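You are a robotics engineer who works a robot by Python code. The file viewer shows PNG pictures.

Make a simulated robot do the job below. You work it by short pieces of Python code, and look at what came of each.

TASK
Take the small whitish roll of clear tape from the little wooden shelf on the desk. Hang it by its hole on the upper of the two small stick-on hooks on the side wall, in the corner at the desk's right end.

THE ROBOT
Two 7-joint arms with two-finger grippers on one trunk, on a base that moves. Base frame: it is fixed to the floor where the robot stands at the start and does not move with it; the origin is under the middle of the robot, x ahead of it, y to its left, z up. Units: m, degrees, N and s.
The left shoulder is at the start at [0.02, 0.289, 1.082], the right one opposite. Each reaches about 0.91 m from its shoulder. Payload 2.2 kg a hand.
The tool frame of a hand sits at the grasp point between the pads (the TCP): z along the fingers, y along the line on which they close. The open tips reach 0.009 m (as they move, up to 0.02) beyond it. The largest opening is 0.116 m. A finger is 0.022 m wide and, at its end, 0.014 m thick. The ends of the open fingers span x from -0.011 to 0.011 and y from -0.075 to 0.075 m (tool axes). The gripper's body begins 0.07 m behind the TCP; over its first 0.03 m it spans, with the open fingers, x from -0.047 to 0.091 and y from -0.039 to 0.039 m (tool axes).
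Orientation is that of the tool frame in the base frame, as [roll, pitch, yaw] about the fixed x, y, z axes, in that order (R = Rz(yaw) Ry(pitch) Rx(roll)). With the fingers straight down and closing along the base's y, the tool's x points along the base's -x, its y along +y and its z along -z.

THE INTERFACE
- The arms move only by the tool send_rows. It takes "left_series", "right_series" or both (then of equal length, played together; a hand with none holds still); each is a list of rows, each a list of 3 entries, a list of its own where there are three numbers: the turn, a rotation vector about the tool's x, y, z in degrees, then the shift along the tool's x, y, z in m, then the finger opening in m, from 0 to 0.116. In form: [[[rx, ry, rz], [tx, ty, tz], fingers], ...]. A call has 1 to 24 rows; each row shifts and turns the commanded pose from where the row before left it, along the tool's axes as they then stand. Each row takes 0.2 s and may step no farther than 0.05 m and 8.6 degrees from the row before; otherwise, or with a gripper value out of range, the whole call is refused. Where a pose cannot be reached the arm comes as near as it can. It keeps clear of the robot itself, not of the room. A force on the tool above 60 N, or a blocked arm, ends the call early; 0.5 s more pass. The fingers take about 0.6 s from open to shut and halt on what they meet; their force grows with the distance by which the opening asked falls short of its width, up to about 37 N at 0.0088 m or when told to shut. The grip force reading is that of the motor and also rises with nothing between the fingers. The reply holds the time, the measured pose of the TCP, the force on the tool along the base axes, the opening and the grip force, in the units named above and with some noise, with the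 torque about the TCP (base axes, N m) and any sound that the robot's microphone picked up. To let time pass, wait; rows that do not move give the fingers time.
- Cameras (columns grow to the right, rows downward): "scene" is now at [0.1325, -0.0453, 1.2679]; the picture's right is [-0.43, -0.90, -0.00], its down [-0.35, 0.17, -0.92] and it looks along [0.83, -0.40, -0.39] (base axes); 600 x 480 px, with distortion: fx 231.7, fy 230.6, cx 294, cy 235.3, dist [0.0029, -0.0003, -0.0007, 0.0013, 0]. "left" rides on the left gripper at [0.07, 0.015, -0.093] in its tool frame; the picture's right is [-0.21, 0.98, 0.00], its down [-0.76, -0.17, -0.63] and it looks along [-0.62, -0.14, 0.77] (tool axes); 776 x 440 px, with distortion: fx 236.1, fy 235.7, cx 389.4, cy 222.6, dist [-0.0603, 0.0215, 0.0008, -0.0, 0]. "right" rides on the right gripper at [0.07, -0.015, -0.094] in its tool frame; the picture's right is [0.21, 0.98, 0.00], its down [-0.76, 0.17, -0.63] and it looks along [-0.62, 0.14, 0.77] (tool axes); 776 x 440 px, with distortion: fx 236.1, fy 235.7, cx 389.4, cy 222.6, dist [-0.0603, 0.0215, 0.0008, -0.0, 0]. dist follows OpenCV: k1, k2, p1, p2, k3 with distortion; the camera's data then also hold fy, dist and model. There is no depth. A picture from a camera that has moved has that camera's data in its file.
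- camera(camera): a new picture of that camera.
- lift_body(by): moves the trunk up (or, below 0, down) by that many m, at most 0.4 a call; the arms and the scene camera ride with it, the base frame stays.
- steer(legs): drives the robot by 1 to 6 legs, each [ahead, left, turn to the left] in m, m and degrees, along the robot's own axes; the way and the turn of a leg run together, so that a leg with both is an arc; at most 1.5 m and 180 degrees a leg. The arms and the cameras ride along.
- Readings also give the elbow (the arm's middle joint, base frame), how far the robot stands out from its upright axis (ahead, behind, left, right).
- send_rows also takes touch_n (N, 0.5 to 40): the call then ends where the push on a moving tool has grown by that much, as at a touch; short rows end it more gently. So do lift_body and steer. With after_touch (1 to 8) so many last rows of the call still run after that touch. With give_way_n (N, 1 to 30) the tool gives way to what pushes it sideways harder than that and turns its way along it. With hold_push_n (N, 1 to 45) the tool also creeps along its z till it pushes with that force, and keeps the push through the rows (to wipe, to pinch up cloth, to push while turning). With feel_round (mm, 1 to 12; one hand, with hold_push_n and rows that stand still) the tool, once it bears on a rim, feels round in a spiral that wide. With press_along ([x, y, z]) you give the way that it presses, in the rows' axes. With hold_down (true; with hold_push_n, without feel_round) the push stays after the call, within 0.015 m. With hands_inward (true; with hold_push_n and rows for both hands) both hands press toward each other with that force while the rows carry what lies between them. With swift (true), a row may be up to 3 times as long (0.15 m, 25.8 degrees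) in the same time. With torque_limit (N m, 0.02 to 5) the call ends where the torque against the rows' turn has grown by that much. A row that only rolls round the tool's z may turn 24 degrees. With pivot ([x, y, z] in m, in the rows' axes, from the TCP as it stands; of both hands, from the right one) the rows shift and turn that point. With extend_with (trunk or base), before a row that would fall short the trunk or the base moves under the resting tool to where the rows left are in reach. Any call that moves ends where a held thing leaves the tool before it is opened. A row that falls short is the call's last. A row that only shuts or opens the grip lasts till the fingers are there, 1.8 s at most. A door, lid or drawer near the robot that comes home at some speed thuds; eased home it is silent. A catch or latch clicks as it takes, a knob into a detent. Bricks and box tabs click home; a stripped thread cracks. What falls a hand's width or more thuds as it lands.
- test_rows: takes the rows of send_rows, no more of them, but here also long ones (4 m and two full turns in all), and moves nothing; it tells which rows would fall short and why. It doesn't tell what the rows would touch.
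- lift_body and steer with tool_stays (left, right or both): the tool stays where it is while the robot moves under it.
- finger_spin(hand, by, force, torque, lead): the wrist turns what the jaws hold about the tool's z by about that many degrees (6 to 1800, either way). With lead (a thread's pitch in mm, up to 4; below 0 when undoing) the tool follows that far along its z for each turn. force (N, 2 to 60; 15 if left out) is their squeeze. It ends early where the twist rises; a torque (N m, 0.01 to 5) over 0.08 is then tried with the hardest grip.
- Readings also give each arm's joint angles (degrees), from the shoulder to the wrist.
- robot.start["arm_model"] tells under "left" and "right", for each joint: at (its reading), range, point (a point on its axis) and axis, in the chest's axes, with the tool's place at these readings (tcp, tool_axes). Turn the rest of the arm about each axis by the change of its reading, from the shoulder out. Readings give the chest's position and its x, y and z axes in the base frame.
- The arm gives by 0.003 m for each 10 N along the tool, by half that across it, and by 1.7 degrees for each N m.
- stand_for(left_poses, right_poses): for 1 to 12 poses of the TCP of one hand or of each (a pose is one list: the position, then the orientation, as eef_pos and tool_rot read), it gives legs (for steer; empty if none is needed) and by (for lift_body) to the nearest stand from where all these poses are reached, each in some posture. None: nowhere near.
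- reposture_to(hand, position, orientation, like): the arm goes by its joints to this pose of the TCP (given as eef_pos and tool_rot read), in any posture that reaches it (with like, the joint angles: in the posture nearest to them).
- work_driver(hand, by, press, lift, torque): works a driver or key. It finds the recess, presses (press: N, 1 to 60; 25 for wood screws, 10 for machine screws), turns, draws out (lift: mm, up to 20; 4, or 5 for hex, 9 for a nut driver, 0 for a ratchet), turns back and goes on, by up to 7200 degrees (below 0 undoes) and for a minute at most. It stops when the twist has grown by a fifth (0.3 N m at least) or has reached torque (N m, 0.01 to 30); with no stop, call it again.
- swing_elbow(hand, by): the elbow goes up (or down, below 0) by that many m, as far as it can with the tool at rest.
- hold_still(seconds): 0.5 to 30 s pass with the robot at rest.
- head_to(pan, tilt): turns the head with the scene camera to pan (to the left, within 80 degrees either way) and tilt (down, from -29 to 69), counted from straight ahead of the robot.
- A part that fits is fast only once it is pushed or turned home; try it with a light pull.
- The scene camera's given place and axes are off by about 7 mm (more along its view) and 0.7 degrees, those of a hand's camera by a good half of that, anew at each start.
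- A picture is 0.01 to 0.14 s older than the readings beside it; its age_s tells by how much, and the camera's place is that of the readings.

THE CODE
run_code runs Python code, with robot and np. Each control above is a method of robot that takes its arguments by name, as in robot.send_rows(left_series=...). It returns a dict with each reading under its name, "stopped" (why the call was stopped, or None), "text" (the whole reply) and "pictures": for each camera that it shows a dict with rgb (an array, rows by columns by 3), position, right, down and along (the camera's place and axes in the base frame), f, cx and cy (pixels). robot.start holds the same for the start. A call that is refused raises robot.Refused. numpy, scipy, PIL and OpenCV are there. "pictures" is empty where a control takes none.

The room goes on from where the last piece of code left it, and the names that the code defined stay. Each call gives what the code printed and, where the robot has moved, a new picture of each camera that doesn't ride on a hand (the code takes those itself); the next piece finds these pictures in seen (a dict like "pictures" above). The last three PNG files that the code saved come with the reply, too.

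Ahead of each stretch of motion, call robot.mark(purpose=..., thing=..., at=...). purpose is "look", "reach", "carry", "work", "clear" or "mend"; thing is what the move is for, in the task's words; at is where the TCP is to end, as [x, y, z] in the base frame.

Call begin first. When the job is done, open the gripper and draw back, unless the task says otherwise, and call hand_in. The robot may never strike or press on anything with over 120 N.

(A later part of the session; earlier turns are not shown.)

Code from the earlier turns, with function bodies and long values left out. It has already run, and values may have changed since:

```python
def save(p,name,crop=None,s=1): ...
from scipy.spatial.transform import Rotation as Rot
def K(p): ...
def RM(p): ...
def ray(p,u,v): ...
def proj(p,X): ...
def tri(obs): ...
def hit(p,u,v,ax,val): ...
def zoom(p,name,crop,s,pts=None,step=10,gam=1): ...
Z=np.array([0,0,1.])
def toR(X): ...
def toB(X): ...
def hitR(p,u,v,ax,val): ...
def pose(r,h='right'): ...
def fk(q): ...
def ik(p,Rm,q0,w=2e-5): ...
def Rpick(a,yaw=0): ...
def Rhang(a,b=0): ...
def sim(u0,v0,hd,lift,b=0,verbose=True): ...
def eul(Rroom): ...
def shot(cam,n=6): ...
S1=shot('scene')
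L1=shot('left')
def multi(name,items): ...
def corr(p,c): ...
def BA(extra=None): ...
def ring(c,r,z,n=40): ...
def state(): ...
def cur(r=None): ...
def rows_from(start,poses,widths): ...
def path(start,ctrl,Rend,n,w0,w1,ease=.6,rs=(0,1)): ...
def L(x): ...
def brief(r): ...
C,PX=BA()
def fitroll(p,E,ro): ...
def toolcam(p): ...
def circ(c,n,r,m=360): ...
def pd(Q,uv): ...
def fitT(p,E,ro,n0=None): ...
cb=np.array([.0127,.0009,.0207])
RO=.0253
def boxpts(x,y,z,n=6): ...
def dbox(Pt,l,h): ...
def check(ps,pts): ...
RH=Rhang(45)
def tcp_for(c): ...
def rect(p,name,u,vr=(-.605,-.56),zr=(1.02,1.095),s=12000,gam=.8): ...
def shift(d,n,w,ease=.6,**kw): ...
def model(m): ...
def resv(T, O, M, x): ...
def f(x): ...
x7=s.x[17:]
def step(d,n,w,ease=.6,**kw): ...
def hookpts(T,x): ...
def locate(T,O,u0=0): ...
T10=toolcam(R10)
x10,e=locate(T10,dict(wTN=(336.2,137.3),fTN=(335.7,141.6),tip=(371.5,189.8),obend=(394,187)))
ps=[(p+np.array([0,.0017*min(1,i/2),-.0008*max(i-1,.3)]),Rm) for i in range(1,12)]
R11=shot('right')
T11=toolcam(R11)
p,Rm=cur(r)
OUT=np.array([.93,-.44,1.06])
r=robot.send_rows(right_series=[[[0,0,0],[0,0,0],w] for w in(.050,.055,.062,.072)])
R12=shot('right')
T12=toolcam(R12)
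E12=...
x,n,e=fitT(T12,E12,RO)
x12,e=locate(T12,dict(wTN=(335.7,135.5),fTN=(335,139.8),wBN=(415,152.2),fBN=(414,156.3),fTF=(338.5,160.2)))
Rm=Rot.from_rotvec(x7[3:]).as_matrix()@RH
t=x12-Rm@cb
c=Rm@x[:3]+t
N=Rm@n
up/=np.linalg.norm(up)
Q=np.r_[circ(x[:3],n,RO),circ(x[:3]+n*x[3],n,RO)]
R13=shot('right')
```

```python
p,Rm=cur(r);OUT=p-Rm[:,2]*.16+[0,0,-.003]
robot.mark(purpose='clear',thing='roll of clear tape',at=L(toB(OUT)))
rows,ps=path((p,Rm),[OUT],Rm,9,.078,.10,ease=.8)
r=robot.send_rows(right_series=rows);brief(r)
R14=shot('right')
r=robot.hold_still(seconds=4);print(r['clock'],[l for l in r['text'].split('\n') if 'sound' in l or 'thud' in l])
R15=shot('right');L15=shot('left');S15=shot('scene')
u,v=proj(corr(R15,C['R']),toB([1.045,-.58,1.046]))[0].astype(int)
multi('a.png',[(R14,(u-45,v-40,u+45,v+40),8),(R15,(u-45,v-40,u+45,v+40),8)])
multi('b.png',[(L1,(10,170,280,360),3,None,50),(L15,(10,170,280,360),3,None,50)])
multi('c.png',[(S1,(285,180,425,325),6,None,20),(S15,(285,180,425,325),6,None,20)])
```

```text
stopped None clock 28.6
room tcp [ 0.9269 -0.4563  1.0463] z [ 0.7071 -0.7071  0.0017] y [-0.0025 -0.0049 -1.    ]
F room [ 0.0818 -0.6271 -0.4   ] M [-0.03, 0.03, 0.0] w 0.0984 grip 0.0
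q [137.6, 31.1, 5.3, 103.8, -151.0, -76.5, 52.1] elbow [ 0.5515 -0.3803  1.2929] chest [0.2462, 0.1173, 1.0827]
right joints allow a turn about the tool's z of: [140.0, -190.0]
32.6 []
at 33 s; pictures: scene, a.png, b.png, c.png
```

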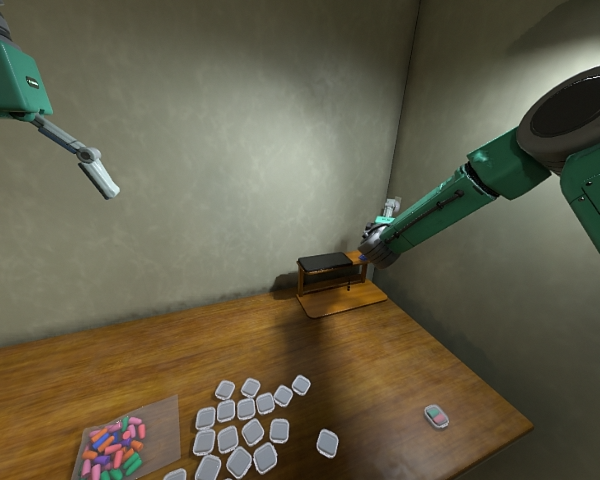

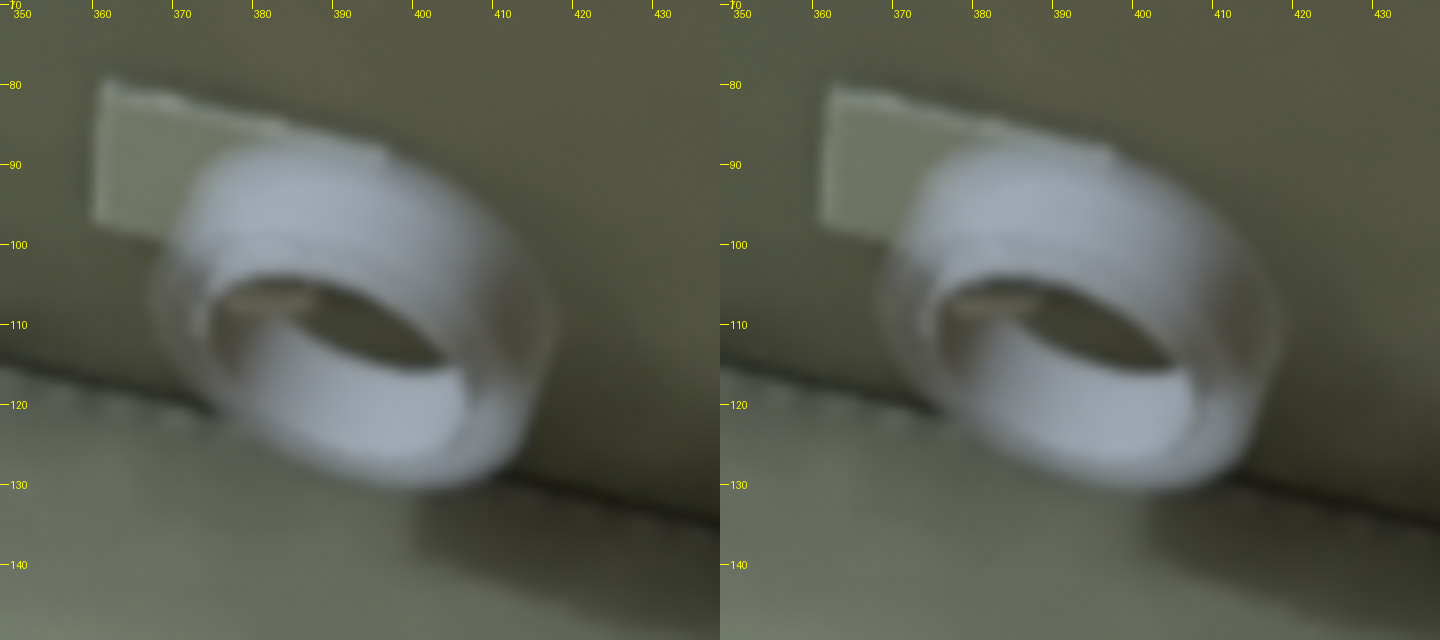

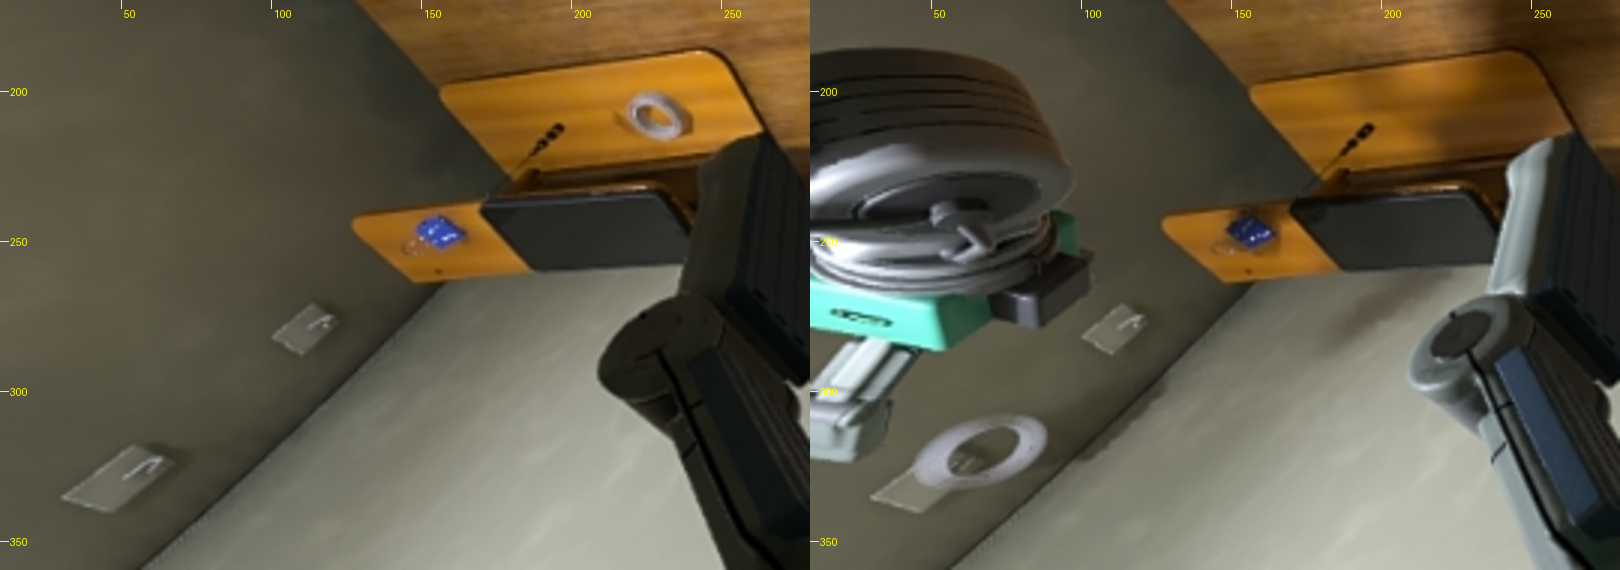

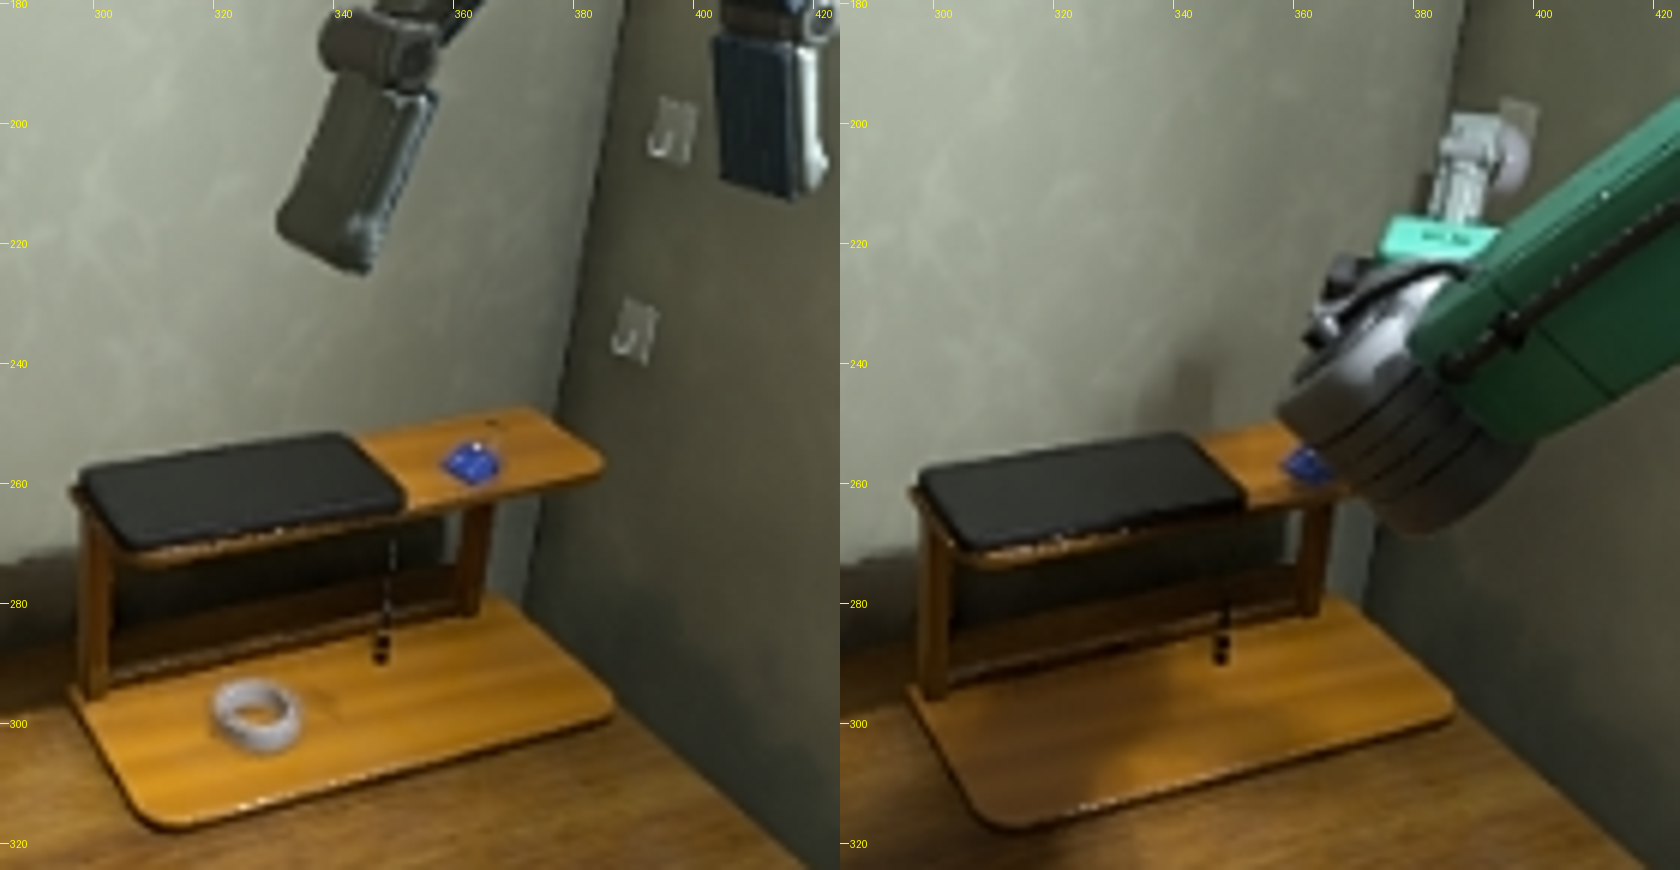

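Request:
hand_in()

```text
Handed in.
```

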